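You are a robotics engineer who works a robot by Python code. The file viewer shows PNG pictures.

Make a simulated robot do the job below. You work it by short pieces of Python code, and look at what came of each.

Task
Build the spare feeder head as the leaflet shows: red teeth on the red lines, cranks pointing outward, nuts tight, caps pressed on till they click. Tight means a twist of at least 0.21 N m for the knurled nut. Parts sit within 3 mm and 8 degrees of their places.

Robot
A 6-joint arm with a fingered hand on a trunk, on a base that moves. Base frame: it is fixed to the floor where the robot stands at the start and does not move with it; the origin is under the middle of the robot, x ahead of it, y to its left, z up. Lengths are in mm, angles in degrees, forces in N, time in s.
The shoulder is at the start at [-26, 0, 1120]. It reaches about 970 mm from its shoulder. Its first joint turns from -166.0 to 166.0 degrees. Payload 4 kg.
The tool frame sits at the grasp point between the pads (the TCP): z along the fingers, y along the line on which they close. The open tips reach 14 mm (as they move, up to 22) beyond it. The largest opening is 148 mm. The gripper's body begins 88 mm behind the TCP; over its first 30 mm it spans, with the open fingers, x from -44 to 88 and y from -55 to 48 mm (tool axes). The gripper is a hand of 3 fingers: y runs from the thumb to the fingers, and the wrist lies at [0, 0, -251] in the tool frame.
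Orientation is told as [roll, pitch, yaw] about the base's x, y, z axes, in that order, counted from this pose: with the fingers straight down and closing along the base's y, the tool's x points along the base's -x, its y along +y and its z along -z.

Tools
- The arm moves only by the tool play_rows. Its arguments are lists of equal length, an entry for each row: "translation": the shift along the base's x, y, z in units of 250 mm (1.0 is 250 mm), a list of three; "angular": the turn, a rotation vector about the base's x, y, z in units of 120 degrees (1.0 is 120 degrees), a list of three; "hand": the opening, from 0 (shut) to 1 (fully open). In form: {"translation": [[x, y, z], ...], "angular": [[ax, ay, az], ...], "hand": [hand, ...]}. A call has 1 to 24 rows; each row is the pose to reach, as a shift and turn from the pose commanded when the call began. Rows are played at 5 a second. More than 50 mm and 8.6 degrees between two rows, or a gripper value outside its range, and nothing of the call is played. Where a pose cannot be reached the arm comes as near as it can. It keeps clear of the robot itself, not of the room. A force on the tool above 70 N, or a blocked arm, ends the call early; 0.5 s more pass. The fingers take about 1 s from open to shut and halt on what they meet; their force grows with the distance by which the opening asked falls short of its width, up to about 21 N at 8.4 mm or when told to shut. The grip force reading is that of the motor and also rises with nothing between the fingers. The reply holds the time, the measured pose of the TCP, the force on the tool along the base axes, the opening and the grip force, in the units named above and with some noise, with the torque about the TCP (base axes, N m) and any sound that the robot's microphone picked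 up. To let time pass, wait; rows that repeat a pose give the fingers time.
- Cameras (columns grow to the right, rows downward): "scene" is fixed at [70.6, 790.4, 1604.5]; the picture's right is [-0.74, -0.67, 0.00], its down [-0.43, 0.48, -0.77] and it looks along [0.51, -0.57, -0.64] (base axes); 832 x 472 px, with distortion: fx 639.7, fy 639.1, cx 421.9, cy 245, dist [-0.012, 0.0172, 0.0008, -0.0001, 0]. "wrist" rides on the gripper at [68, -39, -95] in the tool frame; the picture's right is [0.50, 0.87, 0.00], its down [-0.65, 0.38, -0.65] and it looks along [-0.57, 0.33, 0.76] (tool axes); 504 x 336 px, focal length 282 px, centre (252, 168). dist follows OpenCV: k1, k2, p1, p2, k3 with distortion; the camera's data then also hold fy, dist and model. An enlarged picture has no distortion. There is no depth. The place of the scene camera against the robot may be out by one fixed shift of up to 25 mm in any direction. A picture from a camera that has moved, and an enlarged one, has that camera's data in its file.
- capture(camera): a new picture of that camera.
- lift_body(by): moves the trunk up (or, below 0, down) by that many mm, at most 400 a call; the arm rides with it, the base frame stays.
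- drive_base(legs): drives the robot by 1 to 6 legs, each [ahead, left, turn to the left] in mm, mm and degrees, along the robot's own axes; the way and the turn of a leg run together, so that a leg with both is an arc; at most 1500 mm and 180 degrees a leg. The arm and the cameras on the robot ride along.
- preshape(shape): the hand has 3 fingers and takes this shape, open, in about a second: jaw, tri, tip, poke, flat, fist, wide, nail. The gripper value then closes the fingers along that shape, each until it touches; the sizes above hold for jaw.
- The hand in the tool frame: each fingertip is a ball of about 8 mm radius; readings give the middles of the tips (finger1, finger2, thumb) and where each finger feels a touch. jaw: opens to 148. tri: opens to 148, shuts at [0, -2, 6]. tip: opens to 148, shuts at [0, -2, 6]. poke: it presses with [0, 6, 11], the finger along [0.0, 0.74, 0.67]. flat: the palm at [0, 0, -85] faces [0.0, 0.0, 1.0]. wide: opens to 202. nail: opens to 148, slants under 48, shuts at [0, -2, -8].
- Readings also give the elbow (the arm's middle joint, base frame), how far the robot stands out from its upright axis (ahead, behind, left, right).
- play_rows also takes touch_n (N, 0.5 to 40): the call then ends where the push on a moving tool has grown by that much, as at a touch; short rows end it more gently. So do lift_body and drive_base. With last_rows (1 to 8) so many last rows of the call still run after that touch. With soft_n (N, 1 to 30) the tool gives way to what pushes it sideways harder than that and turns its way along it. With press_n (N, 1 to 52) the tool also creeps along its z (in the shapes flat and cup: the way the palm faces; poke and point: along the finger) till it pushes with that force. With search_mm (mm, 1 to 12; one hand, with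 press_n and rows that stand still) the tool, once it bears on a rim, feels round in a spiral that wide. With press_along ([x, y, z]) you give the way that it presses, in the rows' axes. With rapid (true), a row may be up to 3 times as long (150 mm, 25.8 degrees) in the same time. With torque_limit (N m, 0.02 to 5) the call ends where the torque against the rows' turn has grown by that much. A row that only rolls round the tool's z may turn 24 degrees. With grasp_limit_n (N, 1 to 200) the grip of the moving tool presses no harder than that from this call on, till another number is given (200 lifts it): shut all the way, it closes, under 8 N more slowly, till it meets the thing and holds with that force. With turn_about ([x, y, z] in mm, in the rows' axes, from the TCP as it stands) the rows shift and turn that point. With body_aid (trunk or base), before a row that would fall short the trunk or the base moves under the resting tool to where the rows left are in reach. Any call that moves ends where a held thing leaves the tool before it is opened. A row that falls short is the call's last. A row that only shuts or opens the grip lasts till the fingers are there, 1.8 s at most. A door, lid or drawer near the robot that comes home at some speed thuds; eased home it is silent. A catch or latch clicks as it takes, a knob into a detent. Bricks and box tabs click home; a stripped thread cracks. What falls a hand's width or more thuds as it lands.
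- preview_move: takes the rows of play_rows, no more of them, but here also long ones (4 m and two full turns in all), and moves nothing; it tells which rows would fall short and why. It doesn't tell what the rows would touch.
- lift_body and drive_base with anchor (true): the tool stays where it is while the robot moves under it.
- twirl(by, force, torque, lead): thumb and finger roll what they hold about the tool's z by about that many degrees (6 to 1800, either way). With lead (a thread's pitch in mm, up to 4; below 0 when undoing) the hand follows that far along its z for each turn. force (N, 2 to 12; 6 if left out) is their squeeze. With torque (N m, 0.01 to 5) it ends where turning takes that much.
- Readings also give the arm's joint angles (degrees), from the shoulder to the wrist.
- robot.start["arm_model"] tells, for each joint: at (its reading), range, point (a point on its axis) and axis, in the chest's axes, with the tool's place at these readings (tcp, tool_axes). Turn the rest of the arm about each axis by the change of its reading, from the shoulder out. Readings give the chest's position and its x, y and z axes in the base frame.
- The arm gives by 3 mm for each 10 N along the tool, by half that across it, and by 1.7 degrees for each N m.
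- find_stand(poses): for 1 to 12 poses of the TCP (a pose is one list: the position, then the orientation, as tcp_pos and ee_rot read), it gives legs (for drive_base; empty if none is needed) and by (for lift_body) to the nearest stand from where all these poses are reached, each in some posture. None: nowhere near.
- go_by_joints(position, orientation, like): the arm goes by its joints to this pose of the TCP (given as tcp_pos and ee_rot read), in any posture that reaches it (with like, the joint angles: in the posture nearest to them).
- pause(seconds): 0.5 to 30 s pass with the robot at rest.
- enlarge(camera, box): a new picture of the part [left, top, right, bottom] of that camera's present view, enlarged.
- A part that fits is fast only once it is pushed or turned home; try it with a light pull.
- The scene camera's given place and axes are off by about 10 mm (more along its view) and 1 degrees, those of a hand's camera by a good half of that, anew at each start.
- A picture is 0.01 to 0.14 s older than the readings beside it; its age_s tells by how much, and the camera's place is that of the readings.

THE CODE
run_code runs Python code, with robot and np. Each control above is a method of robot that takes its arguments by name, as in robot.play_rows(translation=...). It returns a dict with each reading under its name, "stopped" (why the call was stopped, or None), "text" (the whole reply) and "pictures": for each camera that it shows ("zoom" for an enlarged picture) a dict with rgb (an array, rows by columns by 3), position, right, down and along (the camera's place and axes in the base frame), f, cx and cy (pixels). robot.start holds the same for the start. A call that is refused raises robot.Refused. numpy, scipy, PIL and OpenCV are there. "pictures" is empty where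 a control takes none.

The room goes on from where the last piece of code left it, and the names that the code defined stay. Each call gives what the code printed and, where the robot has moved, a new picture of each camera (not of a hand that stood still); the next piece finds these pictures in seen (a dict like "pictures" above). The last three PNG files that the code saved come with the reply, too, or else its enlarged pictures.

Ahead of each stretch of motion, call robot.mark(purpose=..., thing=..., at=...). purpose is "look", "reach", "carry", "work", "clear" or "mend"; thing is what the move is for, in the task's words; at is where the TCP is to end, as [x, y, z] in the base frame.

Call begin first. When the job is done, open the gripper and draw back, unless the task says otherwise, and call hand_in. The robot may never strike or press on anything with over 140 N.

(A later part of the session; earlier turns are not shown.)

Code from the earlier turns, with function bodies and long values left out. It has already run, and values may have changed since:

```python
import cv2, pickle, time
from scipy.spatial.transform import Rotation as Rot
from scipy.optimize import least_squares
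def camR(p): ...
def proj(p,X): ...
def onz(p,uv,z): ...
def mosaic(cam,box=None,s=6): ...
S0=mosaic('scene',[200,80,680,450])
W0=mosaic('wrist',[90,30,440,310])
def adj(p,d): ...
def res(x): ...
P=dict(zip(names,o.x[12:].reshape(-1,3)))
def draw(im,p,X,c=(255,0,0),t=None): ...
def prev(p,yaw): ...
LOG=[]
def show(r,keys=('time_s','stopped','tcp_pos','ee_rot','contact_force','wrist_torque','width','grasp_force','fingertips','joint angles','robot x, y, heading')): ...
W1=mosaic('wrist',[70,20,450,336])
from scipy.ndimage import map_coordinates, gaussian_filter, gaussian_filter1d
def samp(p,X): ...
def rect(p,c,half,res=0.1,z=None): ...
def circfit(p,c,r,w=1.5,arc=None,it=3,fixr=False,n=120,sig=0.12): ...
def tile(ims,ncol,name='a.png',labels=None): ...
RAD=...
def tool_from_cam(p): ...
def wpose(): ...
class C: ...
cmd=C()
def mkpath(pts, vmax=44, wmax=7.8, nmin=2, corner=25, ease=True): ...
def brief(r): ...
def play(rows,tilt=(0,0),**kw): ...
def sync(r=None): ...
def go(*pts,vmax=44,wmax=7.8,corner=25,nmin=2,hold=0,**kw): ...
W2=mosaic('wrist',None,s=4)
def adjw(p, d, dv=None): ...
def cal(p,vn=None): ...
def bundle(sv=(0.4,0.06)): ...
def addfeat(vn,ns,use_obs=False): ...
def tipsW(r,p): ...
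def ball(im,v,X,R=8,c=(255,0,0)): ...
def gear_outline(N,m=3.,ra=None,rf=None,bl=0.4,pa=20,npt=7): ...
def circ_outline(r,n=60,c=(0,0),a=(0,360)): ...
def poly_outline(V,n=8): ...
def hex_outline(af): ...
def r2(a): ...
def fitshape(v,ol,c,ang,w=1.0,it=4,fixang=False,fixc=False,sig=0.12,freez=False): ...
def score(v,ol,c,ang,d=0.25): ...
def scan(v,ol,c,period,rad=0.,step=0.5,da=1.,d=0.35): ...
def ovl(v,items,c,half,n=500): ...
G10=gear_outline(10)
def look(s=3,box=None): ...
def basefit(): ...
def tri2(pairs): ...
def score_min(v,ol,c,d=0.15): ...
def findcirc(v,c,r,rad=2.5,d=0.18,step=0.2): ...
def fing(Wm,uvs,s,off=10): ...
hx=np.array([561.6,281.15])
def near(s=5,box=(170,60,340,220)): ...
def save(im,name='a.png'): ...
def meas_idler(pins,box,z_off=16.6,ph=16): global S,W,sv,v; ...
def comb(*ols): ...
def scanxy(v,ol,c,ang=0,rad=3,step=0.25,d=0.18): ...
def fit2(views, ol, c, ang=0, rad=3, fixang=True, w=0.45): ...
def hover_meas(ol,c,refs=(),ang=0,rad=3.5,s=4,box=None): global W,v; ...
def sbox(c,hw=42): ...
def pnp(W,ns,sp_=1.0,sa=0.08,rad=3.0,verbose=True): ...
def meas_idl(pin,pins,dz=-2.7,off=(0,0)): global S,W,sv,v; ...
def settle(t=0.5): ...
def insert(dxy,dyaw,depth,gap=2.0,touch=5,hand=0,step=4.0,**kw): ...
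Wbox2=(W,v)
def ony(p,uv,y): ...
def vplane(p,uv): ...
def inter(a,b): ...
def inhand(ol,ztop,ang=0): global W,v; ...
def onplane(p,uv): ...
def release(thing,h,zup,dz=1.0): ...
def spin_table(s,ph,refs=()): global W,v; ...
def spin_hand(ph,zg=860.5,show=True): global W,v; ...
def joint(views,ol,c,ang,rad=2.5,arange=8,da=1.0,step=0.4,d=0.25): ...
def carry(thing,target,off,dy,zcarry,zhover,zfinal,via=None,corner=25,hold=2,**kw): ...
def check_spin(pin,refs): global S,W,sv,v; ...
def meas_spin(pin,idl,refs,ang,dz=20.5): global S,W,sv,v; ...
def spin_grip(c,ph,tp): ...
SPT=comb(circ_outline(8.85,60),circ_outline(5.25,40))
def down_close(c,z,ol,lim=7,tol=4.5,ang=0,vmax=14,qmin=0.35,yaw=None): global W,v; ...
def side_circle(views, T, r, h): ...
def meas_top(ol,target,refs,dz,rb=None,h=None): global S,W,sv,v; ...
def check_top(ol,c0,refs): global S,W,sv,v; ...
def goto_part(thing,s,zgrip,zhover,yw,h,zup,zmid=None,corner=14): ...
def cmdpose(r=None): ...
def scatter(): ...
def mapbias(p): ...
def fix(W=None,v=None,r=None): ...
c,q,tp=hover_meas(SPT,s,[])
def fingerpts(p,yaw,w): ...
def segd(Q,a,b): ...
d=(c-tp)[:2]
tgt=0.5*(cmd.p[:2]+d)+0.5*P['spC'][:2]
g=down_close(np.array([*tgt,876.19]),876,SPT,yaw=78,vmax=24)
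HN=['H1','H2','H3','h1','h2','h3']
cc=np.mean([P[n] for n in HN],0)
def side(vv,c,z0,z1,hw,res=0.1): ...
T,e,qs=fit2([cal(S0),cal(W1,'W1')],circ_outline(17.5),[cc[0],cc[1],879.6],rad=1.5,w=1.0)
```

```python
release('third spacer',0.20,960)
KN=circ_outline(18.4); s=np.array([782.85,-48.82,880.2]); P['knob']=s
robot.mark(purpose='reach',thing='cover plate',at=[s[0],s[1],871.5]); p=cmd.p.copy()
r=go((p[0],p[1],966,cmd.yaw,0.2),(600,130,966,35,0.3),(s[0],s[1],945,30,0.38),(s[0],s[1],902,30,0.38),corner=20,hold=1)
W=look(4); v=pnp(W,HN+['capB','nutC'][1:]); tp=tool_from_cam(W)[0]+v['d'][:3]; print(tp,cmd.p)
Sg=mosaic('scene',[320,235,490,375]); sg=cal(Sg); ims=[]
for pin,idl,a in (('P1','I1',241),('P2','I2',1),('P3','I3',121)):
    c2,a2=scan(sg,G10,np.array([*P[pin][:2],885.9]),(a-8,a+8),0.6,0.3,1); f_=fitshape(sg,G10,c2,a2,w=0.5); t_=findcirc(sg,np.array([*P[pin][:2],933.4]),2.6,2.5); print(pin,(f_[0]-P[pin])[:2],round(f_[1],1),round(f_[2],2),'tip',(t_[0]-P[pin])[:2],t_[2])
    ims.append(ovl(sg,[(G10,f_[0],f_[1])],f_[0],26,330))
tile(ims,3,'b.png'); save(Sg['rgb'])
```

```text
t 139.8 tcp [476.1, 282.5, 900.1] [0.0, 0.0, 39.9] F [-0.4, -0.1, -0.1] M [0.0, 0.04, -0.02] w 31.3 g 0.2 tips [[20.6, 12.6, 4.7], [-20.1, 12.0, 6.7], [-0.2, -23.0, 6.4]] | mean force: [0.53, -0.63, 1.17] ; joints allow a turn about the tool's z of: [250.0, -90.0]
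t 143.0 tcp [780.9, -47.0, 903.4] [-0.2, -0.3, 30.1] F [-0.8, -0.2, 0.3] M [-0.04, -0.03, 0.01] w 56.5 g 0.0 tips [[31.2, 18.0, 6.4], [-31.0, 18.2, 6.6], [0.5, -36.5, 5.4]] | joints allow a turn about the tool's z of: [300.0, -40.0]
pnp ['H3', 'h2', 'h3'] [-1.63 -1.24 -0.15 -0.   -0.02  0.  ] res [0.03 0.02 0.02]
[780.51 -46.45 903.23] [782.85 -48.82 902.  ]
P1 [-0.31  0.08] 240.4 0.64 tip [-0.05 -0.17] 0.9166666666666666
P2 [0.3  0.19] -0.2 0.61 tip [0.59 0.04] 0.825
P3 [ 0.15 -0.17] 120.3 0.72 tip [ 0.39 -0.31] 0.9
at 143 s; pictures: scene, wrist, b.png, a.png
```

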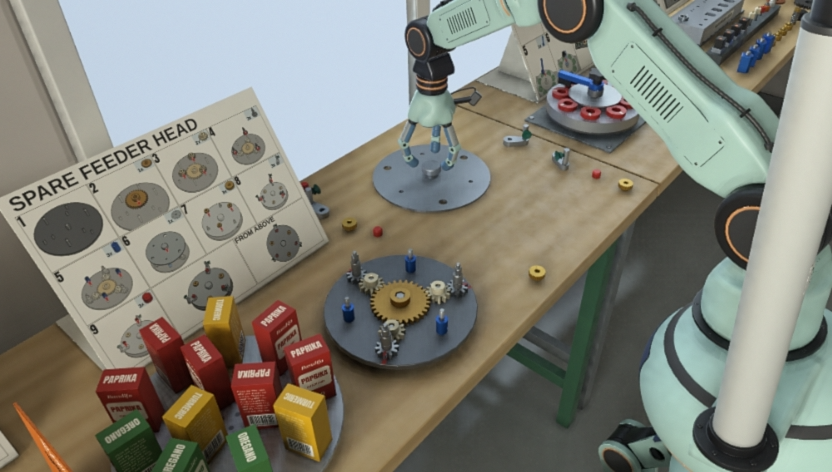

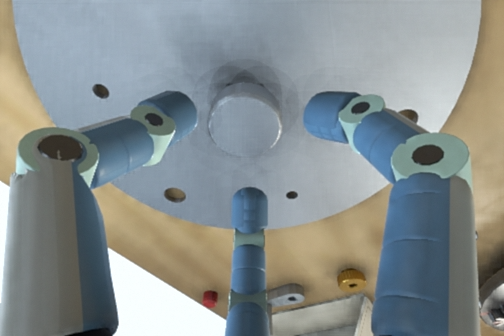

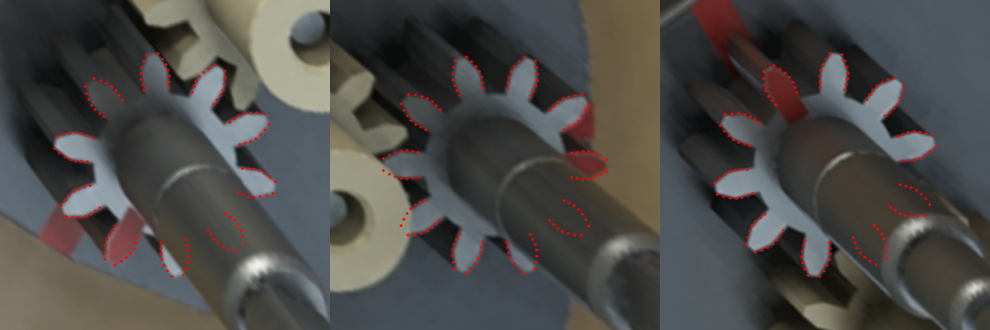

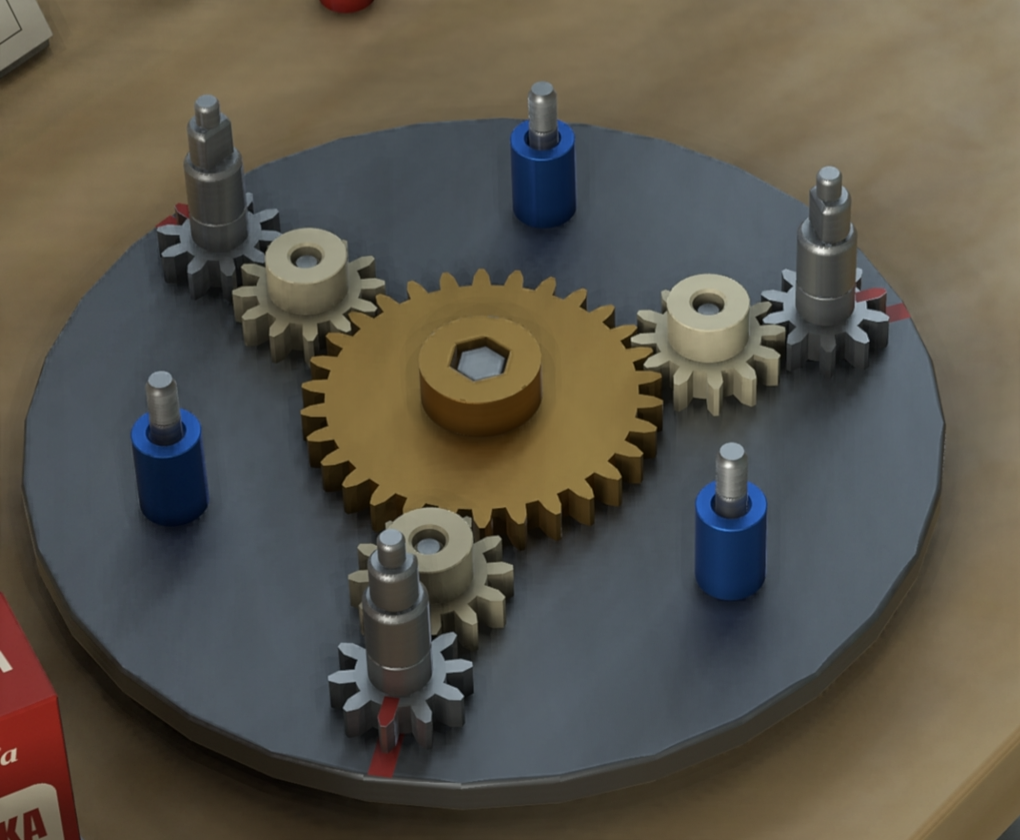

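```python
def mapbias(p): return np.array([np.interp(p[0],[450,600,780,930],[1.0,1.0,-0.5,-1.7])+0.003*p[1],-0.0045*p[1],-0.6])
r=go((cmd.p[0]+1.5,cmd.p[1]-1.2,871.8,30,0.38),vmax=18,hold=1)
W=look(4); v=pnp(W,HN); tp=tool_from_cam(W)[0]+v['d'][:3]; print(tp,s-tp)
save(cv2.resize(W['rgb'],None,fx=0.5,fy=0.5))
```

```text
t 144.3 tcp [781.7, -48.0, 874.0] [-0.3, -0.3, 30.1] F [-0.7, -0.1, -0.4] M [0.01, 0.01, 0.0] w 56.5 g 0.0 tips [[31.2, 18.0, 6.4], [-31.0, 18.2, 6.6], [0.5, -36.5, 5.4]] | joints allow a turn about the tool's z of: [300.0, -40.0]
pnp ['H3', 'h2', 'h3'] [-1.49 -1.34  1.74  0.03  0.02 -0.02] res [0.   0.01 0.02]
[782.21 -48.13 873.45] [ 0.64 -0.69  6.75]
at 144 s; pictures: scene, wrist, a.png
```

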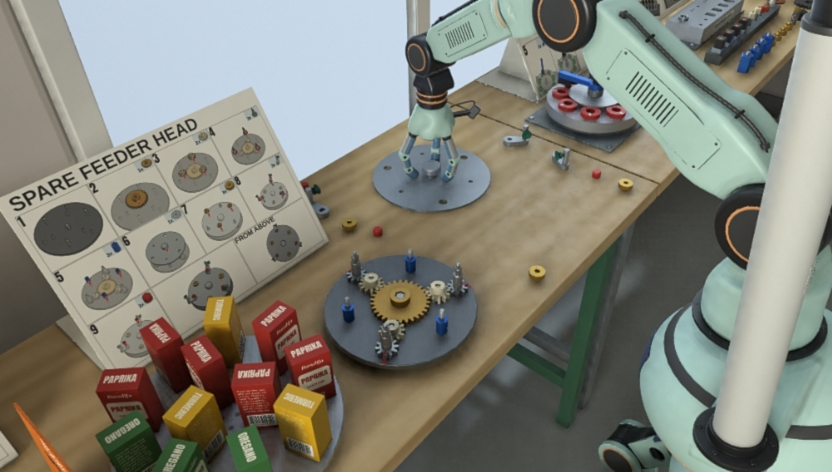

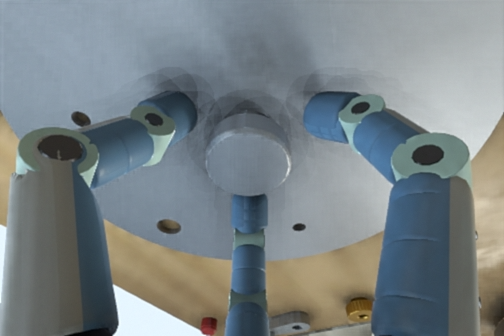

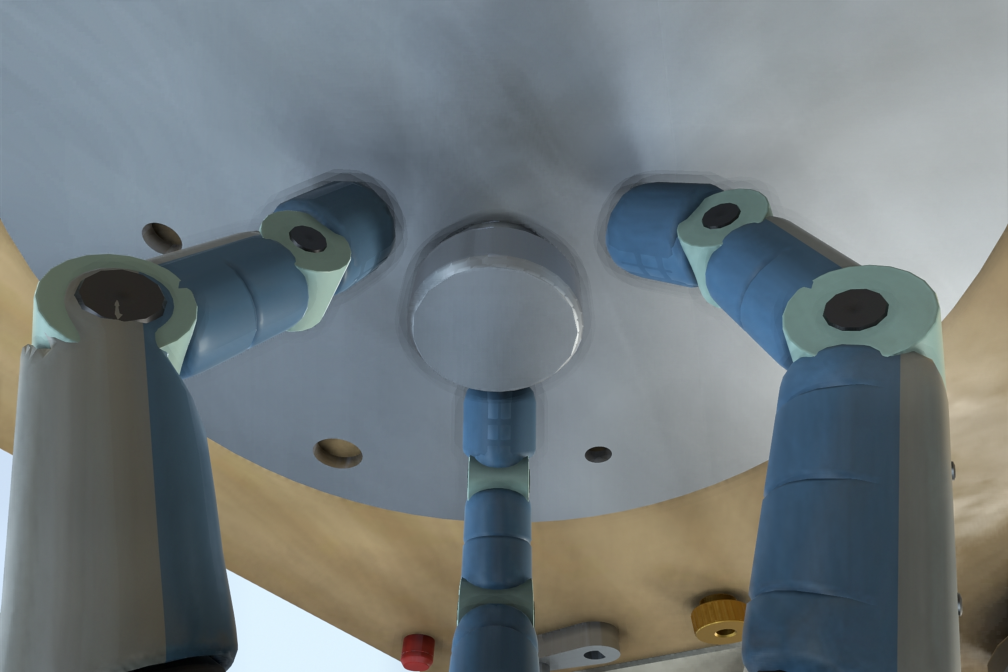

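```python
p=cmd.p+[0,0,-1.0]
r=play([(*p,cmd.yaw,0.3),(*p,cmd.yaw,0.0),(*p,cmd.yaw,0.0)],grasp_limit_n=200)
HM={n:np.array([rr*np.cos(np.radians(a)),rr*np.sin(np.radians(a)),0]) for n,(rr,a) in {'H1':(96.2,240),'H2':(96.2,120),'H3':(96.2,0),'h1':(83.65,180),'h2':(83.65,60),'h3':(83.65,300)}.items()}
def cover_pose(views,c,ang,rad=3.0):
    x=np.array([*c,ang,0,0],float)
    def place(x,n): return x[:3]+Rot.from_rotvec(np.radians([x[4],x[5],0])).apply(Rot.from_euler('z',x[3],degrees=True).apply(HM[n]))
    for it in range(2):
        obs=[];ims=[];lab=[]
        for i,vv in enumerate(views):
            h,w=vv['rgb'].shape[:2]
            for n in HM:
                X=place(x,n); uv=proj(vv,X)
                if not(15<uv[0]<w-15 and 15<uv[1]<h-15): continue
                c_,rr,q=findcirc(vv,X,RAD[n],rad if it==0 else 0.8)
                ok=q>0.6 and abs(rr-RAD[n])<0.25
                ims.append(ovl(vv,[(circ_outline(rr,30),c_,0)],c_,13,200)); lab.append(f'{i}{n} {rr:.2f} {q:.2f}')
                if ok: obs.append((vv,n,proj(vv,c_),i))
        x0=x.copy()
        f=lambda y:np.r_[np.concatenate([(onz(vv,uv,place(y,n)[2])-place(y,n))[:2]/0.06 for vv,n,uv,i in obs]),(y[2]-c[2])/2,y[4:]/2]
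        o_=least_squares(f,x,loss='soft_l1'); x=o_.x
    print('cover',x,[f'{i}{n}' for _,n,_,i in obs],'res',np.abs(o_.fun[:-3]).max()*0.06); tile(ims,6,'b.png',lab); return x
S=mosaic('scene',[360,130,505,220]); x=cover_pose([cal(S)],[782.85,-48.8,855.56],24.6)
W=look(4); v=cal(W); tp=tool_from_cam(W)[0]; xw=cover_pose([v],[784,-47.5,855.56],24.6); print(tp,xw[:3]-tp)
```

```text
t 146.7 tcp [783.1, -48.4, 870.9] [-0.3, -0.3, 30.1] F [-0.1, -0.4, -3.0] M [-0.04, -0.02, 0.01] w 35.7 g 20.6 tips [[20.5, 11.9, 5.3], [-21.1, 13.2, 5.6], [0.1, -24.5, 5.0]] | mean force: [0.24, -0.03, -0.42] ; touch: [[15.9, 10.2, 3.9], [-16.8, 10.2, 4.3], [-0.3, -19.8, 4.9]] ; joints allow a turn about the tool's z of: [300.0, -40.0]
cover [783.05 -49.05 855.31  24.56  -0.08  -0.03] ['0H1', '0H2', '0H3', '0h1', '0h2', '0h3'] res 0.03325781924333171
cover [783.72 -47.48 855.73  24.58   0.02   0.1 ] ['0H2', '0H3', '0h2', '0h3'] res 0.01087155757045366
[783.17 -46.77 871.54] [  0.55  -0.71 -15.81]
at 147 s; pictures: scene, wrist, b.png
```

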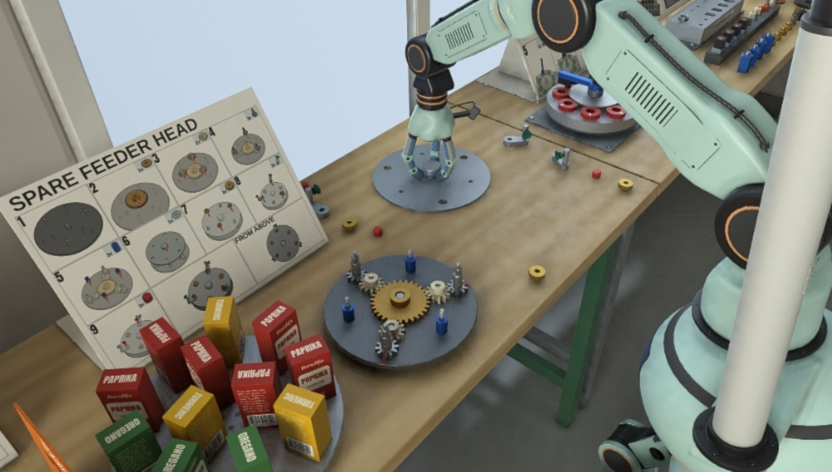

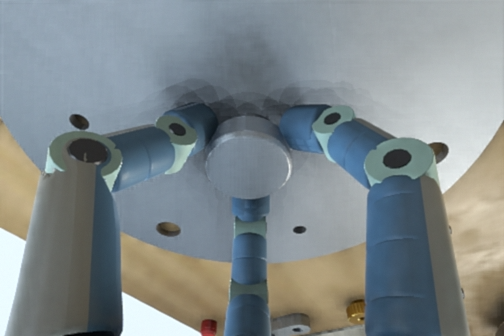

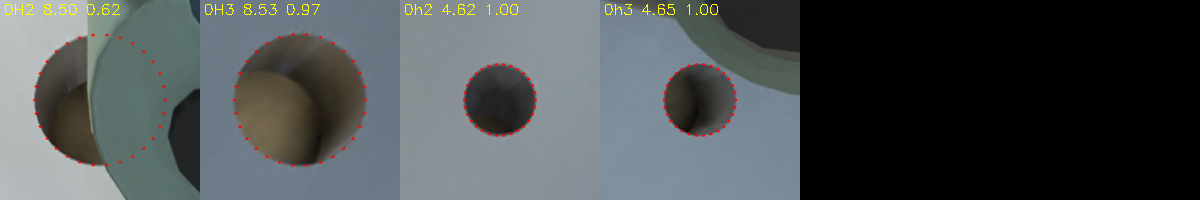

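```python
fix(); p=cmd.p.copy(); y0=cmd.yaw; yw=y0-23.55
t=hx-r2(-23.55)@np.array([0.5,-0.7])
robot.mark(purpose='carry',thing='cover plate',at=[float(t[0]),float(t[1]),922])
r=go((p[0],p[1],935,y0,0),(p[0]-50,p[1]+70,978,y0-6,0),(t[0],t[1],978,yw,0),(t[0],t[1],962,yw,0),vmax=32,corner=25,hold=3)
S=mosaic('scene',[305,185,490,345]); sv=cal(S); W=look(4)
x=cover_pose([sv],[hx[0],hx[1],cmd.p[2]-16.5],1.0,rad=5); save(S['rgb'])
```

```text
t 151.6 tcp [563.8, 281.0, 960.5] [-0.1, -0.3, 6.5] F [0.0, 0.4, -6.4] M [-0.01, -0.03, 0.02] w 35.2 g 21.2 tips [[20.0, 11.9, 5.0], [-21.1, 13.1, 4.3], [0.1, -24.5, 5.0]] | mean force: [0.34, -0.04, -6.95] ; touch: [[15.6, 9.9, 4.1], [-18.0, 10.2, 2.9], [-0.1, -20.2, 5.5]] ; joints allow a turn about the tool's z of: [230.0, -110.0]
cover [565.57 280.   945.6    0.32   0.    -0.98] ['0H3', '0h1'] res 0.00032842608129612927
at 152 s; pictures: scene, wrist, b.png, a.png
```

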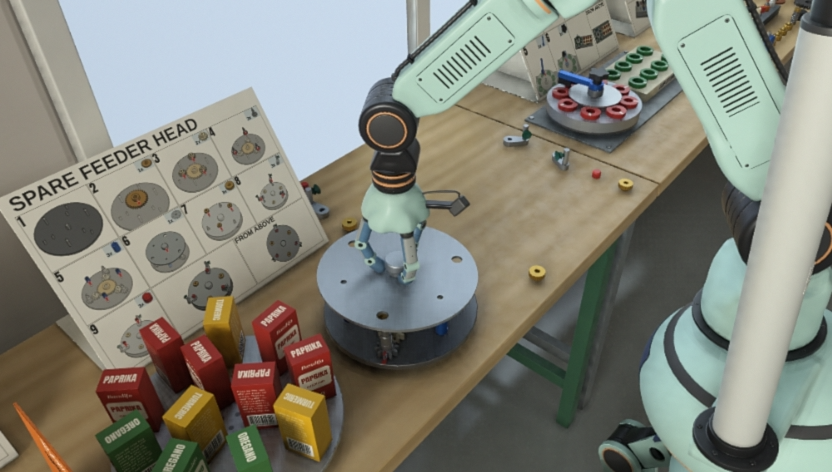

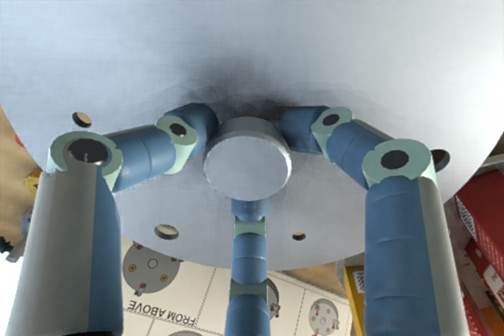

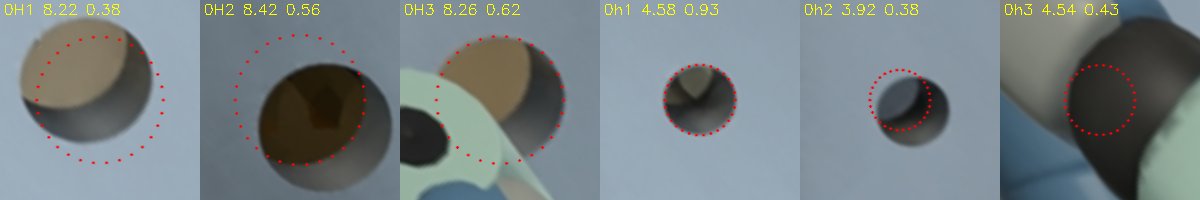

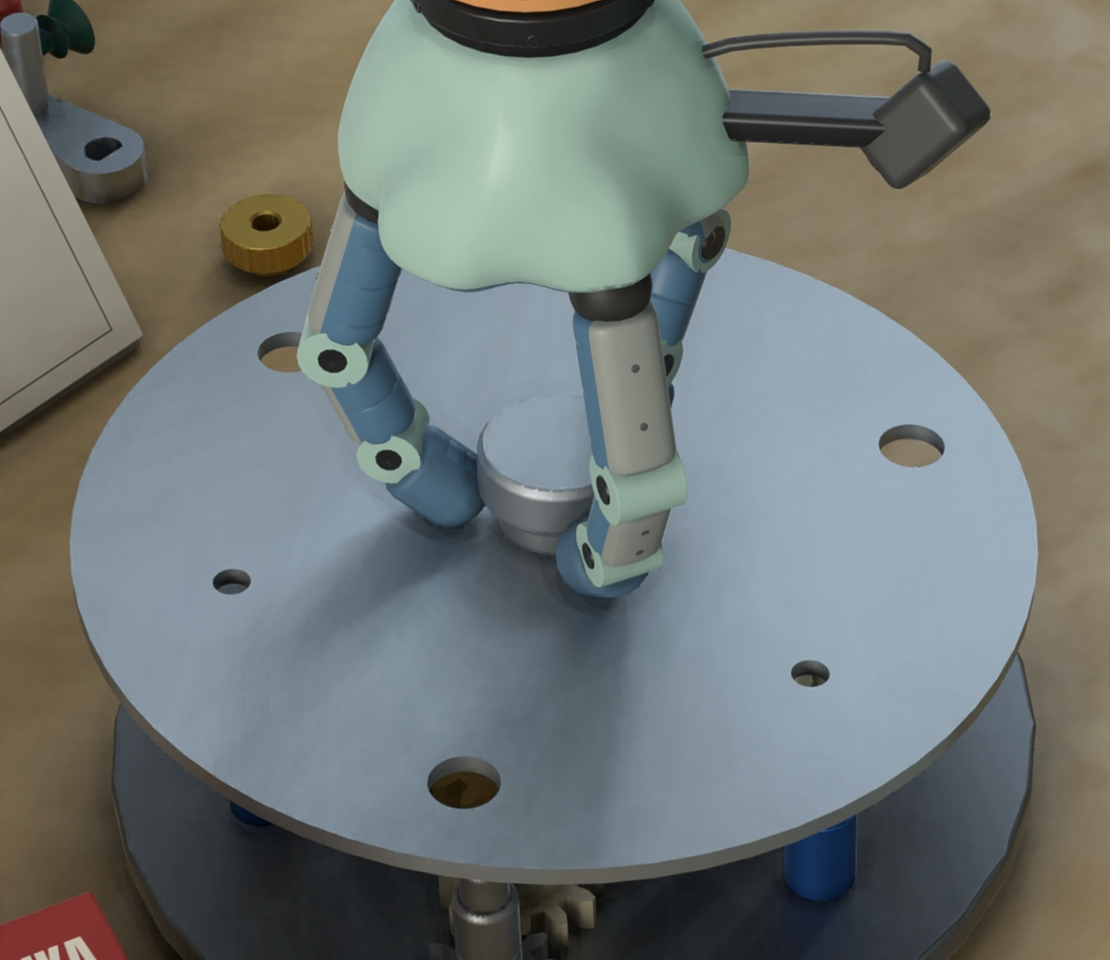

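```python
def place(x,n): return x[:3]+Rot.from_rotvec(np.radians([x[4],x[5],0])).apply(Rot.from_euler('z',x[3],degrees=True).apply(HM[n]))
def cover_fit(views,x,rad=1.5,free_w=True):
    x=np.array(x,float); dw=np.zeros(3)
    for it in range(2):
        obs=[];ims=[];lab=[]
        for i,v0 in enumerate(views):
            h,w=v0['rgb'].shape[:2]; vv=adj(v0,np.r_[dw,0,0,0]) if i else v0
            # look at the holes in the plate's own plane
            Rp=Rot.from_rotvec(np.radians([x[4],x[5],0])).as_matrix(); vp=dict(vv); vp['position']=Rp.T@(vv['position']-x[:3]); vp['right'],vp['down'],vp['along']=camR(vv)@Rp
            for n in HM:
                X=Rot.from_euler('z',x[3],degrees=True).apply(HM[n]); uv=proj(vp,X)
                if not(15<uv[0]<w-15 and 15<uv[1]<h-15): continue
                c_,rr,q=findcirc(vp,X,RAD[n],(rad+2*i) if it==0 else 0.8)
                ims.append(ovl(vp,[(circ_outline(rr,30),c_,0)],c_,13,160)); lab.append(f'{i}{n} {rr:.2f} {q:.2f}')
                if q>0.55 and abs(rr-RAD[n])<0.25: obs.append((i,n,proj(vp,c_)))
        def f(y):
            vs=[views[0]]+[adj(v_,np.r_[y[6:],0,0,0]) for v_ in views[1:]]
            return np.r_[np.concatenate([(onz(vs[i],uv,place(y,n)[2])-place(y,n))[:2]/0.06 for i,n,uv in obs]),(y[6:]-[1,-1.8,-0.3])/0.9]
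        o_=least_squares(f,np.r_[x,dw],loss='soft_l1'); x,dw=o_.x[:6],o_.x[6:]
    sd=np.sqrt(np.diag(np.linalg.pinv(o_.jac.T@o_.jac)))
    print('cover',x,'sd',sd[:6],'dw',dw,[f'{i}{n}' for i,n,_ in obs],'res',round(np.abs(o_.fun[:-3]).max()*0.06,2)); tile(ims,6,'b.png',lab)
    for h_,t_ in (('h1','T3'),('h2','T2'),('h3','T1')): print(' ',h_,'to stud',(P[t_]-place(x,h_)+[0,0,5.0]))
    return x,dw
ck={'H1':(911,446),'H2':(464,782),'H3':(291,352),'h1':(810,673),'h2':(231,581)}
o_=least_squares(lambda y:np.concatenate([proj(sv,place(y,n))-ck[n] for n in ck]),[563,281,945,1,0,0]); print(o_.x,o_.fun)
x,dw=cover_fit([sv,cal(W)],o_.x); print(tool_from_cam(W)[0]+dw)
```

```text
[566.21 279.25 944.69   0.23   2.61  -0.89] [ 0.36 -0.15 -0.29 -0.24 -0.64  0.06 -0.19  0.3   0.75  0.04]
cover [565.62 279.79 945.36   0.26   2.61  -0.88] sd [0.24 0.25 0.33 0.03 0.04 0.04] dw [ 0.42 -1.34 -0.19] ['0H1', '0H2', '0H3', '0h1', '0h2', '1H3', '1h2', '1h3'] res 0.26
  h1 to stud [ -4.17   0.29 -18.95]
  h2 to stud [ -5.12   2.   -24.19]
  h3 to stud [ -3.16   1.86 -17.6 ]
[564.9  279.86 960.66]
at 152 s; pictures: b.png
```

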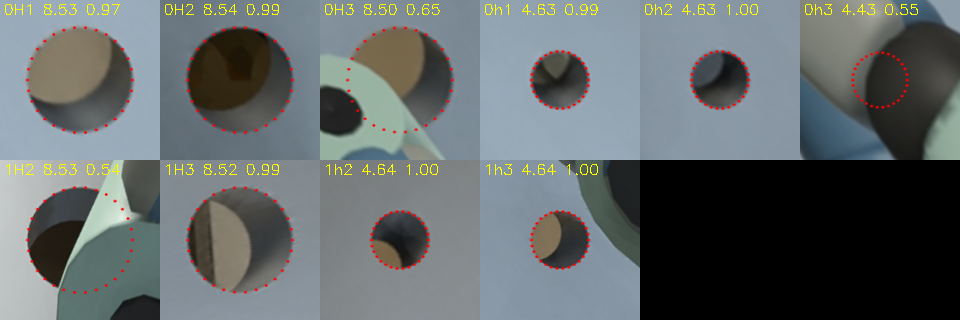

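```python
print(cmd.p,cmdpose())
p=cmd.p+[-2.0,0.9,0]; yw=cmd.yaw+0.75
r=play([(*p,yw,0),(p[0],p[1],p[2]-3,yw,0)],tilt=(-2.6,0.9))
r=play([(p[0],p[1],p[2]-d,yw,0) for d in (6,9,12,13,13)],touch_n=4)
S=mosaic('scene',[305,195,490,350]); sv=cal(S); W=look(4); tp=tool_from_cam(W)[0]+[0.8,-1.6,-0.2]
x,dw=cover_fit([sv,cal(W)],[tp[0]+0.5,tp[1]-0.7,tp[2]-15.3,1.0,0,0],rad=3); print(tool_from_cam(W)[0]+dw,cmd.p); save(S['rgb'])
```

```text
[561.42 281.99 962.  ] [562.2 281.8 962.3]
t 152.3 tcp [561.0, 282.1, 956.9] [-2.7, 1.0, 7.0] F [0.2, -0.6, -6.9] M [0.0, 0.01, -0.01] w 35.3 g 20.5 tips [[20.0, 11.9, 5.0], [-20.6, 13.0, 4.9], [0.1, -24.5, 5.0]] | touch: [[15.8, 8.8, 4.2], [-16.3, 10.9, 2.7], [-0.1, -19.8, 5.2]] ; joints allow a turn about the tool's z of: [230.0, -110.0]
t 153.5 tcp [561.2, 283.2, 950.2] [-2.5, 1.0, 7.0] F [0.6, -0.3, -6.5] M [0.01, 0.0, 0.04] w 35.4 g 20.6 tips [[20.0, 11.9, 5.0], [-20.6, 13.0, 4.9], [0.1, -24.5, 5.0]] | touch: [[16.2, 10.3, 4.5], [-17.1, 11.5, 3.6], [0.2, -20.1, 5.6]] ; joints allow a turn about the tool's z of: [230.0, -110.0]
cover [562.98 280.43 933.32   1.6    0.1    0.01] sd [0.19 0.19 0.25 0.03 0.03 0.03] dw [ 0.13 -1.41  0.09] ['0H1', '0H2', '0H3', '0h1', '0h2', '1H3', '1h2', '1h3'] res 0.15
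  h1 to stud [-1.56  1.64 -8.21]
  h2 to stud [-0.81  0.32 -8.32]
  h3 to stud [-2.2   0.27 -8.07]
[562.68 280.96 948.5 ] [559.42 282.89 949.  ]
at 154 s; pictures: scene, wrist, b.png, a.png
```

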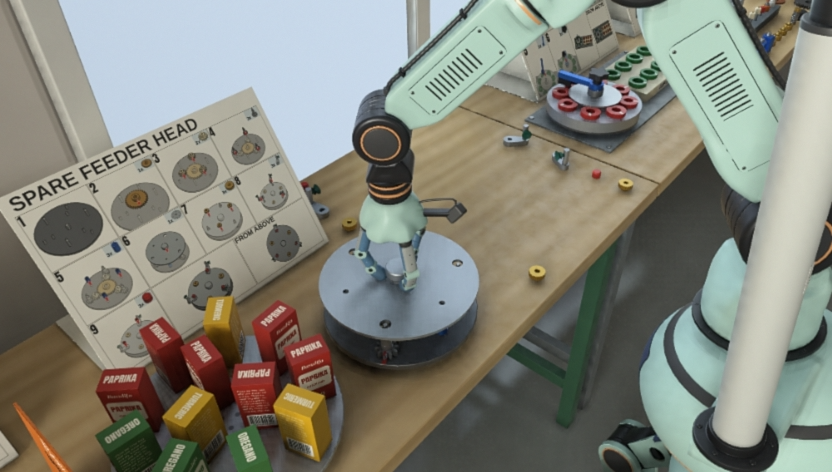

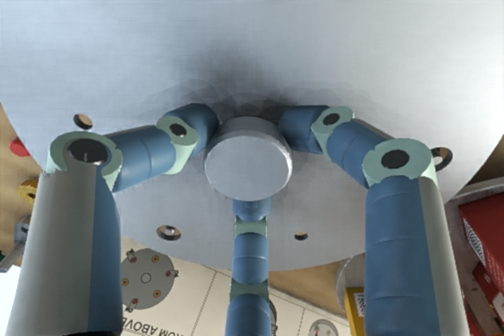

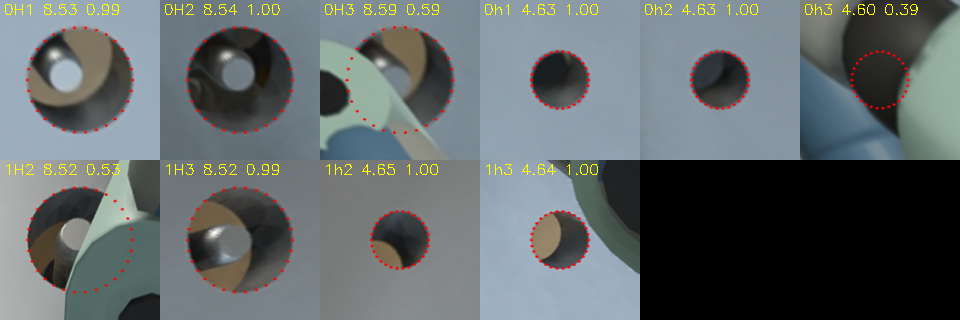

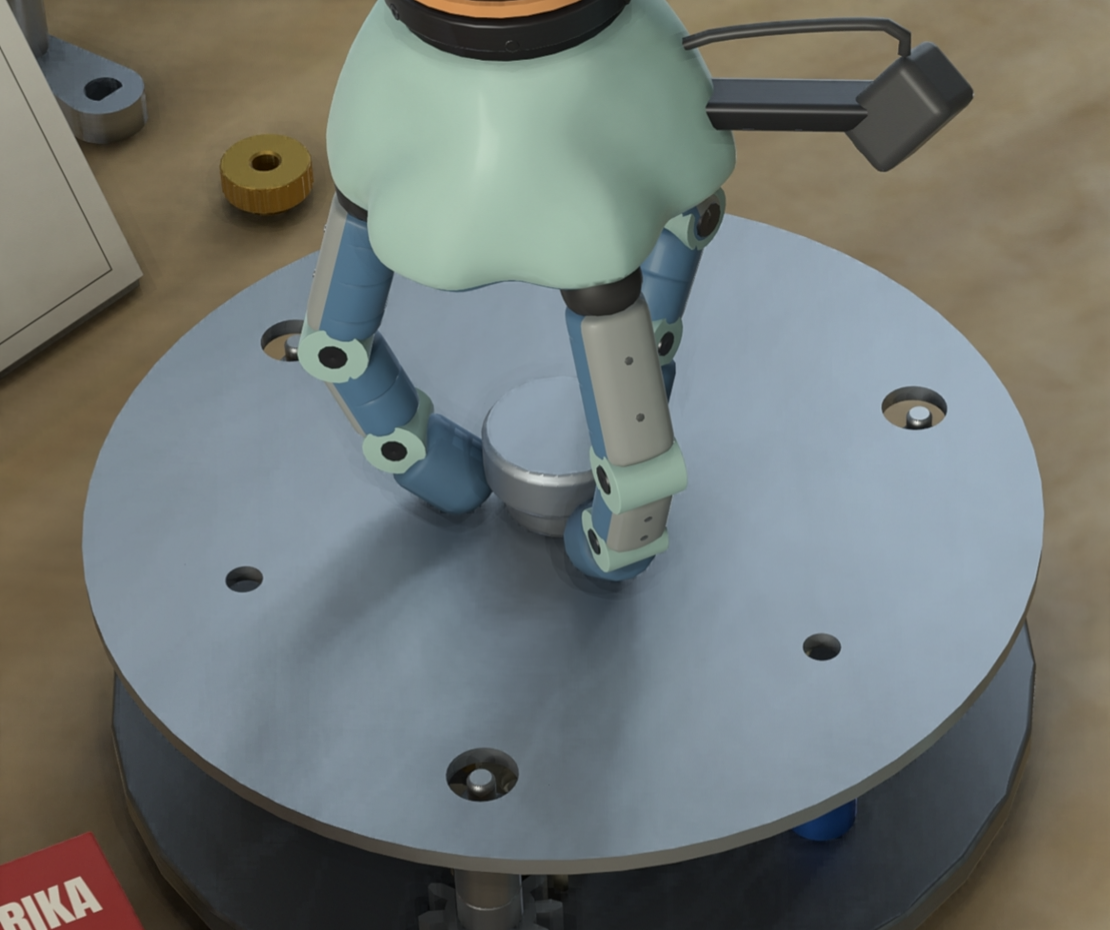

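```python
r=insert((-1.5,0.7),-0.55,31,gap=7,touch=7,step=3)
S=mosaic('scene',[305,205,490,360]); sv=cal(S); W=look(4); tp=tool_from_cam(W)[0]+[0.3,-1.4,0]
x,dw=cover_fit([sv,cal(W)],[tp[0]+0.3,tp[1]-0.6,tp[2]-15.3,1.0,0,0],rad=3); print(tool_from_cam(W)[0]+dw,cmd.p); save(S['rgb'])
```

```text
t 156.5 tcp [559.1, 282.4, 922.2] [-2.5, 1.0, 6.5] F [0.0, 0.2, -4.6] M [0.01, -0.03, -0.03] w 35.8 g 21.0 tips [[20.0, 11.9, 5.0], [-20.6, 13.0, 4.9], [0.1, -24.5, 5.0]] | touch: [[16.2, 10.2, 3.5], [-17.0, 11.1, 5.2], [-0.1, -20.1, 3.6]] ; joints allow a turn about the tool's z of: [230.0, -110.0] ; stopped in row 11: the force on the tool changed by as much as was asked; the commanded pose now lies on the row's line, as far along as the tool got
went down 28.0
cover [560.86 280.75 906.79   0.98  -0.06   0.09] sd [0.28 0.32 0.44 0.04 0.05 0.04] dw [ 0.44 -1.43 -0.64] ['0H1', '0H2', '0h1', '0h2', '1H2', '1H3', '1h2', '1h3'] res 0.15
  h1 to stud [ 0.58  0.41 18.2 ]
  h2 to stud [ 0.52  0.45 18.46]
  h3 to stud [ 0.71  0.43 18.32]
[560.67 281.25 921.36] [560.23 282.68 922.  ]
at 156 s; pictures: scene, wrist, b.png, a.png
```

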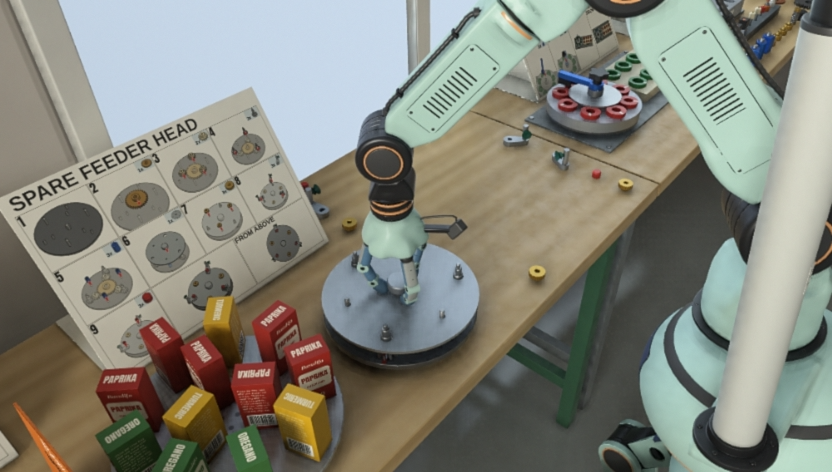

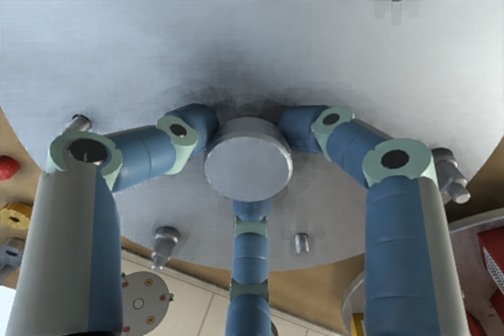

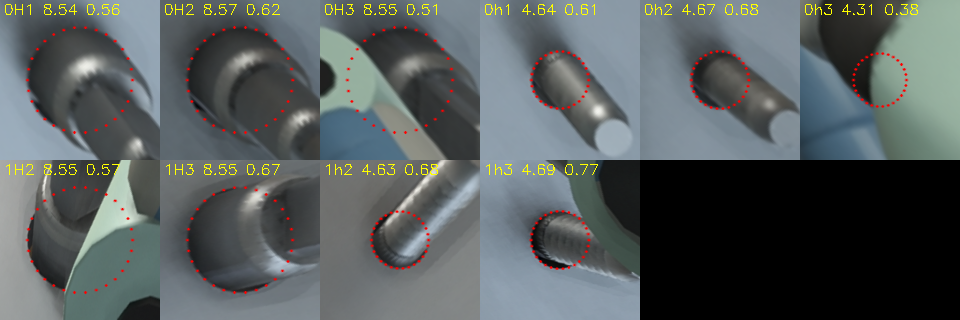

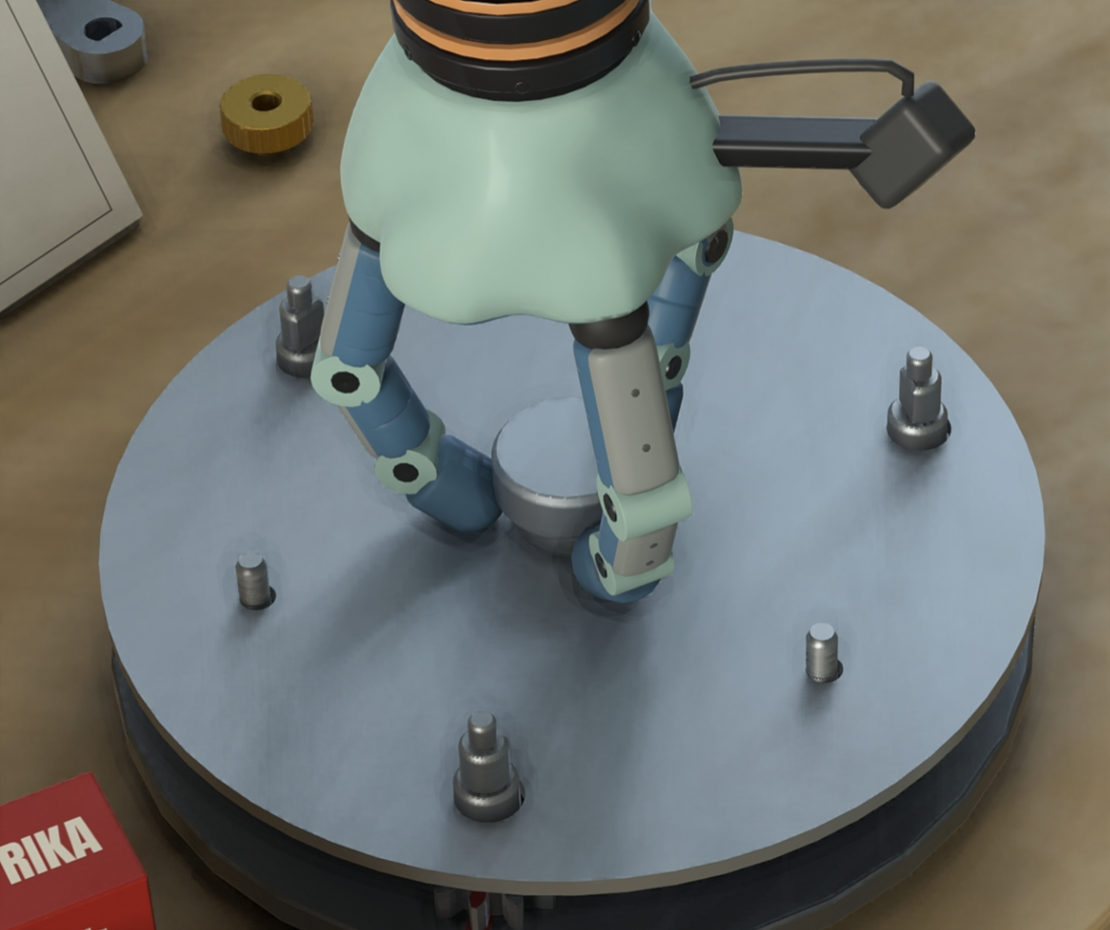

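```python
Wc=mosaic('wrist',[270,210,340,270],s=6); vc=adj(cal(Wc),np.r_[dw,0,0,0])
im1=side(Wbox2[1],P['T2'],895,925,8,0.04); im2=side(vc,P['T2'],895,925,8,0.04)
Sn=mosaic('scene',[500,250,570,295]); im3=side(cal(Sn),P['nutB'],835,880,18,0.06); im4=side(cal(W0,'W0'),P['nutC'],835,880,18,0.06)
tile([im1,im2,im3,im4],4)
col=im1[:,170:230].astype(float).mean((1,2)); seg=col[250:520]-gaussian_filter1d(col,15)[250:520]; F=np.abs(np.fft.rfft(seg*np.hanning(len(seg)),4096)); fr=np.fft.rfftfreq(4096,0.04); m=fr>0.4; print('pitch',1/fr[m][F[m].argmax()])
```

```text
tan elev 0.5303804930377739
tan elev 0.6685418247861876
tan elev 0.8992071840247188
tan elev 0.6114465109632276
pitch 1.28
at 156 s; pictures: none, as the robot has not moved
```

View /workdir/runs/start0/a.png

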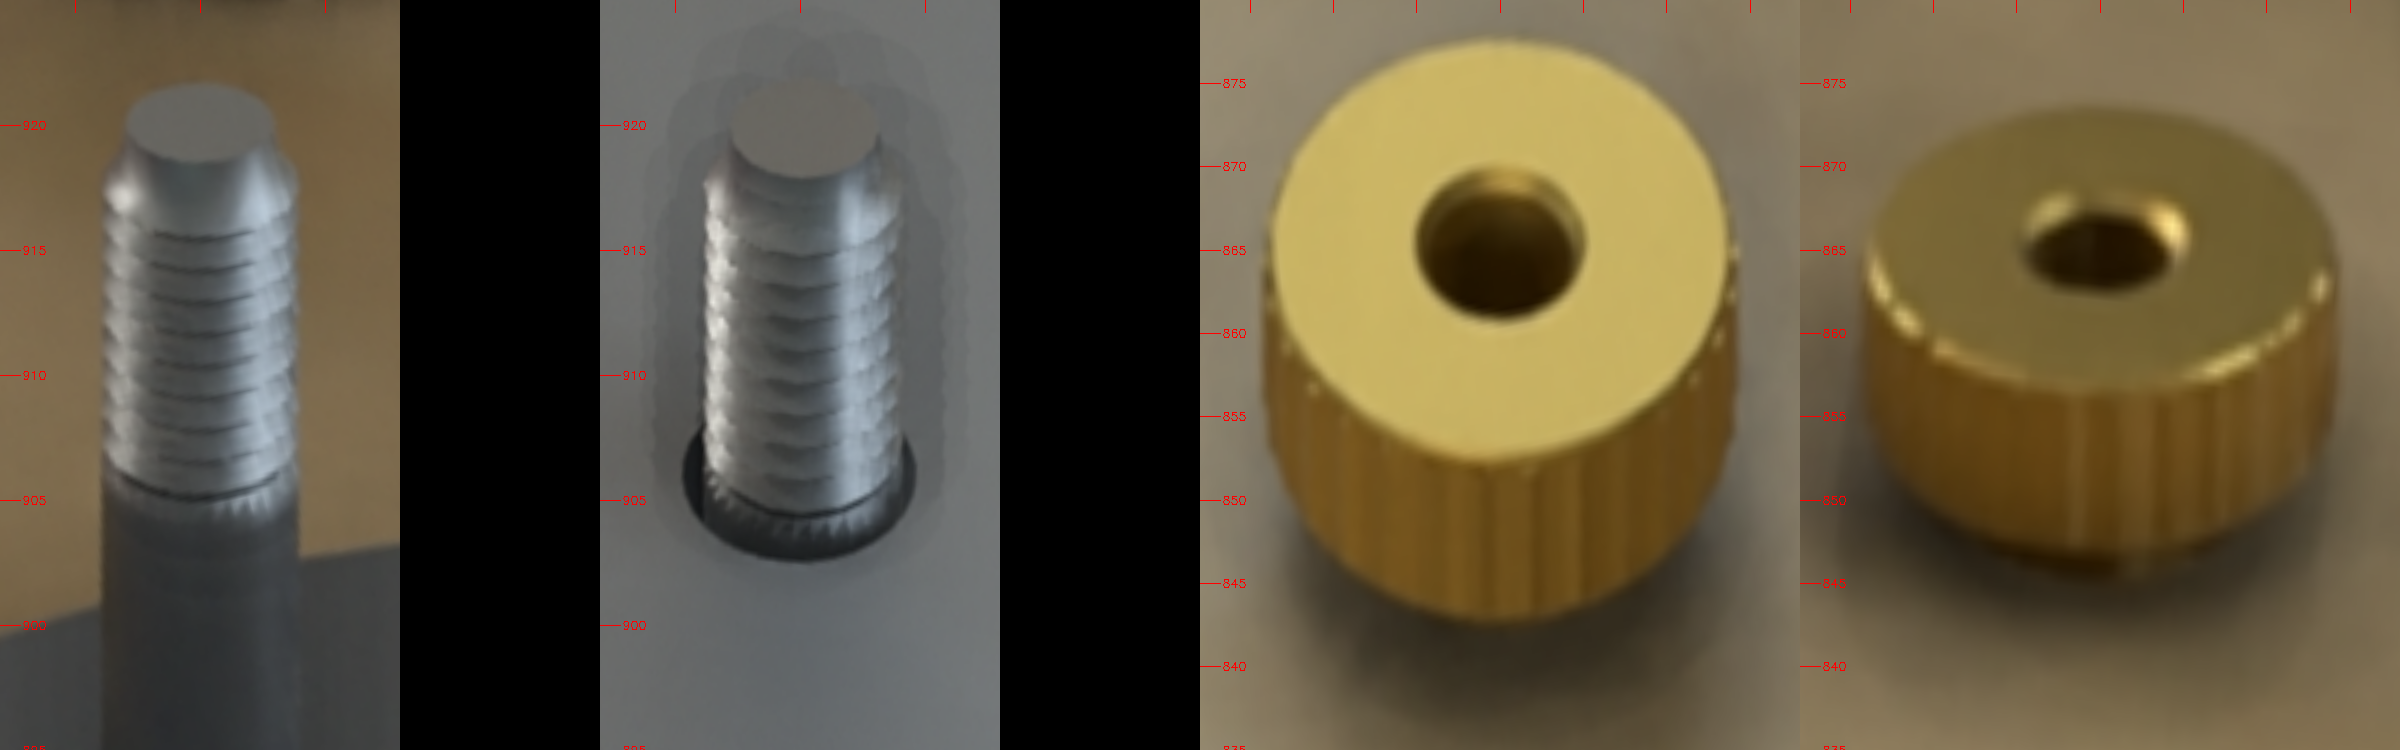

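```python
def mapbias(p): return np.array([np.interp(p[0],[450,600,780,930],[1.0,1.0,0.0,-1.2])+0.002*p[1],-0.0045*p[1],-0.6])
def level():
    e=0.5*(tool_from_cam(wpose())[1][:2]+np.array(LOG[-1]['ee_rot'][:2])); return tuple(-e)
release('cover plate',0.36,968); p=cmd.p.copy()
r=go((p[0],p[1],968,cmd.yaw,0.5),tilt=level(),vmax=30)
s=P['nutB']; robot.mark(purpose='reach',thing='first knurled nut',at=[s[0],s[1],866.5])
r=robot.preshape(shape='tip'); brief(r); cmd.hand=1.0
r=go((s[0],s[1],950,35,0.4),(s[0],s[1],892,35,0.28),corner=25,hold=1)
NUT=comb(circ_outline(13.65,70),circ_outline(5.05,40))
c,q,tp=hover_meas(NUT,s,[]); print(cmd.p); save(ovl(v,[(NUT,c,0)],c,20,400))
```

```text
t 157.6 tcp [558.3, 282.2, 922.4] [-2.5, 0.9, 6.5] F [-0.5, -1.3, 2.2] M [0.06, -0.03, 0.01] w 56.6 g 0.0 tips [[30.1, 18.0, 6.1], [-31.8, 17.3, 4.9], [0.0, -34.1, 4.4]] | mean force: [-0.28, 0.15, 0.59] ; touch: [-, [-28.4, 22.1, 14.4], -] ; joints allow a turn about the tool's z of: [230.0, -110.0]
t 158.9 tcp [558.9, 282.7, 971.3] [-0.5, -0.3, 6.5] F [0.8, 0.1, 0.0] M [0.01, 0.02, 0.01] w 73.6 g 0.1 tips [[38.9, 21.7, 6.2], [-38.5, 22.9, 5.8], [-0.5, -43.9, 5.2]] | joints allow a turn about the tool's z of: [230.0, -110.0]
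t 159.8 tcp [558.7, 283.0, 971.1] [-0.6, -0.2, 6.5] F [-0.7, 0.0, 0.0] M [-0.01, 0.0, 0.03] w 139.2 g 0.1 tips [[69.5, 41.4, 5.6], [-69.7, 39.8, 6.0], [-0.3, -79.7, 5.5]] | 
t 162.4 tcp [446.8, 65.1, 894.3] [-0.5, -0.1, 34.9] F [-0.1, 0.4, -0.7] M [0.01, 0.0, -0.01] w 40.6 g 0.1 tips [[20.5, 12.0, 4.0], [-19.9, 12.8, 4.3], [0.4, -28.4, 5.3]] | joints allow a turn about the tool's z of: [290.0, -60.0]
seen at [448.45  64.64 865.25] q 0.71 map [448.71  63.35 865.25] tool [447.99  65.42 895.24] reading [446.8, 65.1, 894.3]
[448.71  63.35 892.  ]
at 162 s; pictures: scene, wrist, a.png
```

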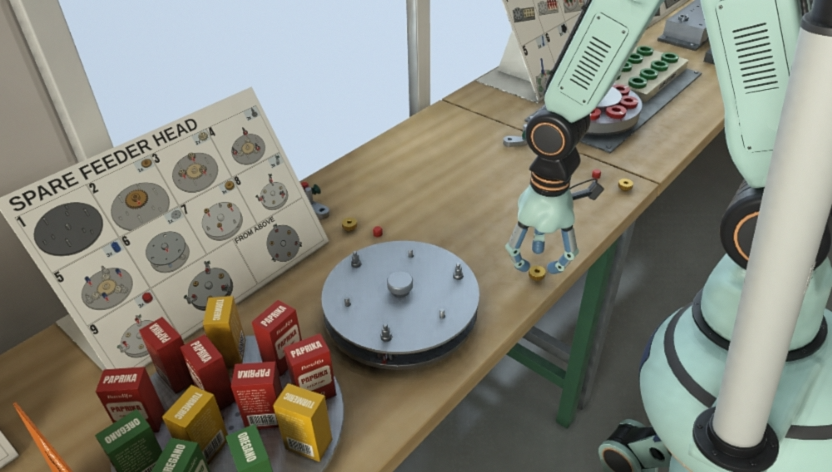

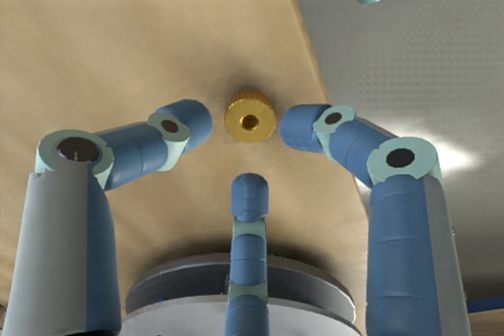

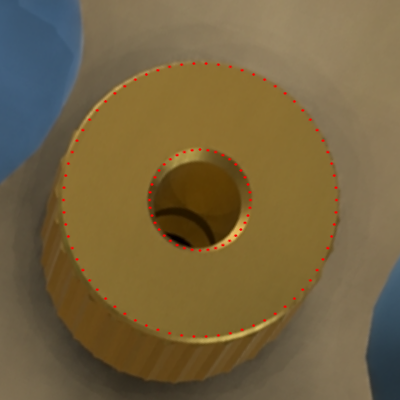

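```python
print(cmdpose(),cmd.p); fix(); print(cmd.p)
def tipoff(yaw): return r2(yaw)@np.array([0,-2.3])   # where the part lies from the TCP
def nut_grip(s,c,tp,z=866.8):
    global W,v
    tgt=0.5*(cmd.p[:2]+(c-tp)[:2])+0.5*s[:2]-tipoff(cmd.yaw)
    r=go((tgt[0],tgt[1],z+6,cmd.yaw,0.33),(tgt[0],tgt[1],z,cmd.yaw,0.33),vmax=14,corner=3,hold=1,tilt=level())
    g=inhand(NUT,s[2]); d=(g[0]-g[1])[:2]-tipoff(cmd.yaw)
    if np.linalg.norm(d)>4.5: print('NOT CLOSED'); return None
    if np.linalg.norm(d)>2.5:
        p=cmd.p+[*(0.5*d),0]; r=play([(*p,cmd.yaw,cmd.hand),(*p,cmd.yaw,0.0)],grasp_limit_n=7)
    else: r=play([(*cmd.p,cmd.yaw,0.0)],grasp_limit_n=7)
    return inhand(NUT,s[2])
g=nut_grip(s,c,tp)
```

```text
[447.42  64.6  892.99] [448.71  63.35 892.  ]
[448.55  64.31 892.39]
t 163.6 tcp [445.2, 66.3, 867.5] [0.0, -0.6, 34.9] F [-0.5, -0.5, 0.1] M [-0.01, 0.01, -0.01] w 49.1 g 0.1 tips [[27.9, 16.1, 6.2], [-27.4, 15.9, 7.1], [-0.3, -32.9, 5.6]] | joints allow a turn about the tool's z of: [290.0, -50.0]
closed: tool [447.15  66.69 866.7 ] [ 0.14 -0.51 34.95] offset [ 0.6  -2.82 -1.45] q 0.78
t 165.1 tcp [445.2, 66.3, 867.6] [0.0, -0.6, 34.9] F [0.0, -0.2, 0.1] M [0.03, 0.04, 0.01] w 23.3 g 7.6 tips [[18.6, 9.1, 5.2], [-16.7, 9.0, 5.9], [-0.4, -18.7, 5.8]] | mean force: [0.13, 0.0, 0.23] ; touch: [[12.4, 7.0, 6.3], [-11.5, 7.8, 5.4], [-1.6, -12.5, 6.1]] ; joints allow a turn about the tool's z of: [290.0, -50.0]
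closed: tool [447.29  66.69 866.82] [ 0.12 -0.53 34.96] offset [-1.15 -0.29 -1.57] q 0.73
at 165 s; pictures: scene, wrist, a.png
```

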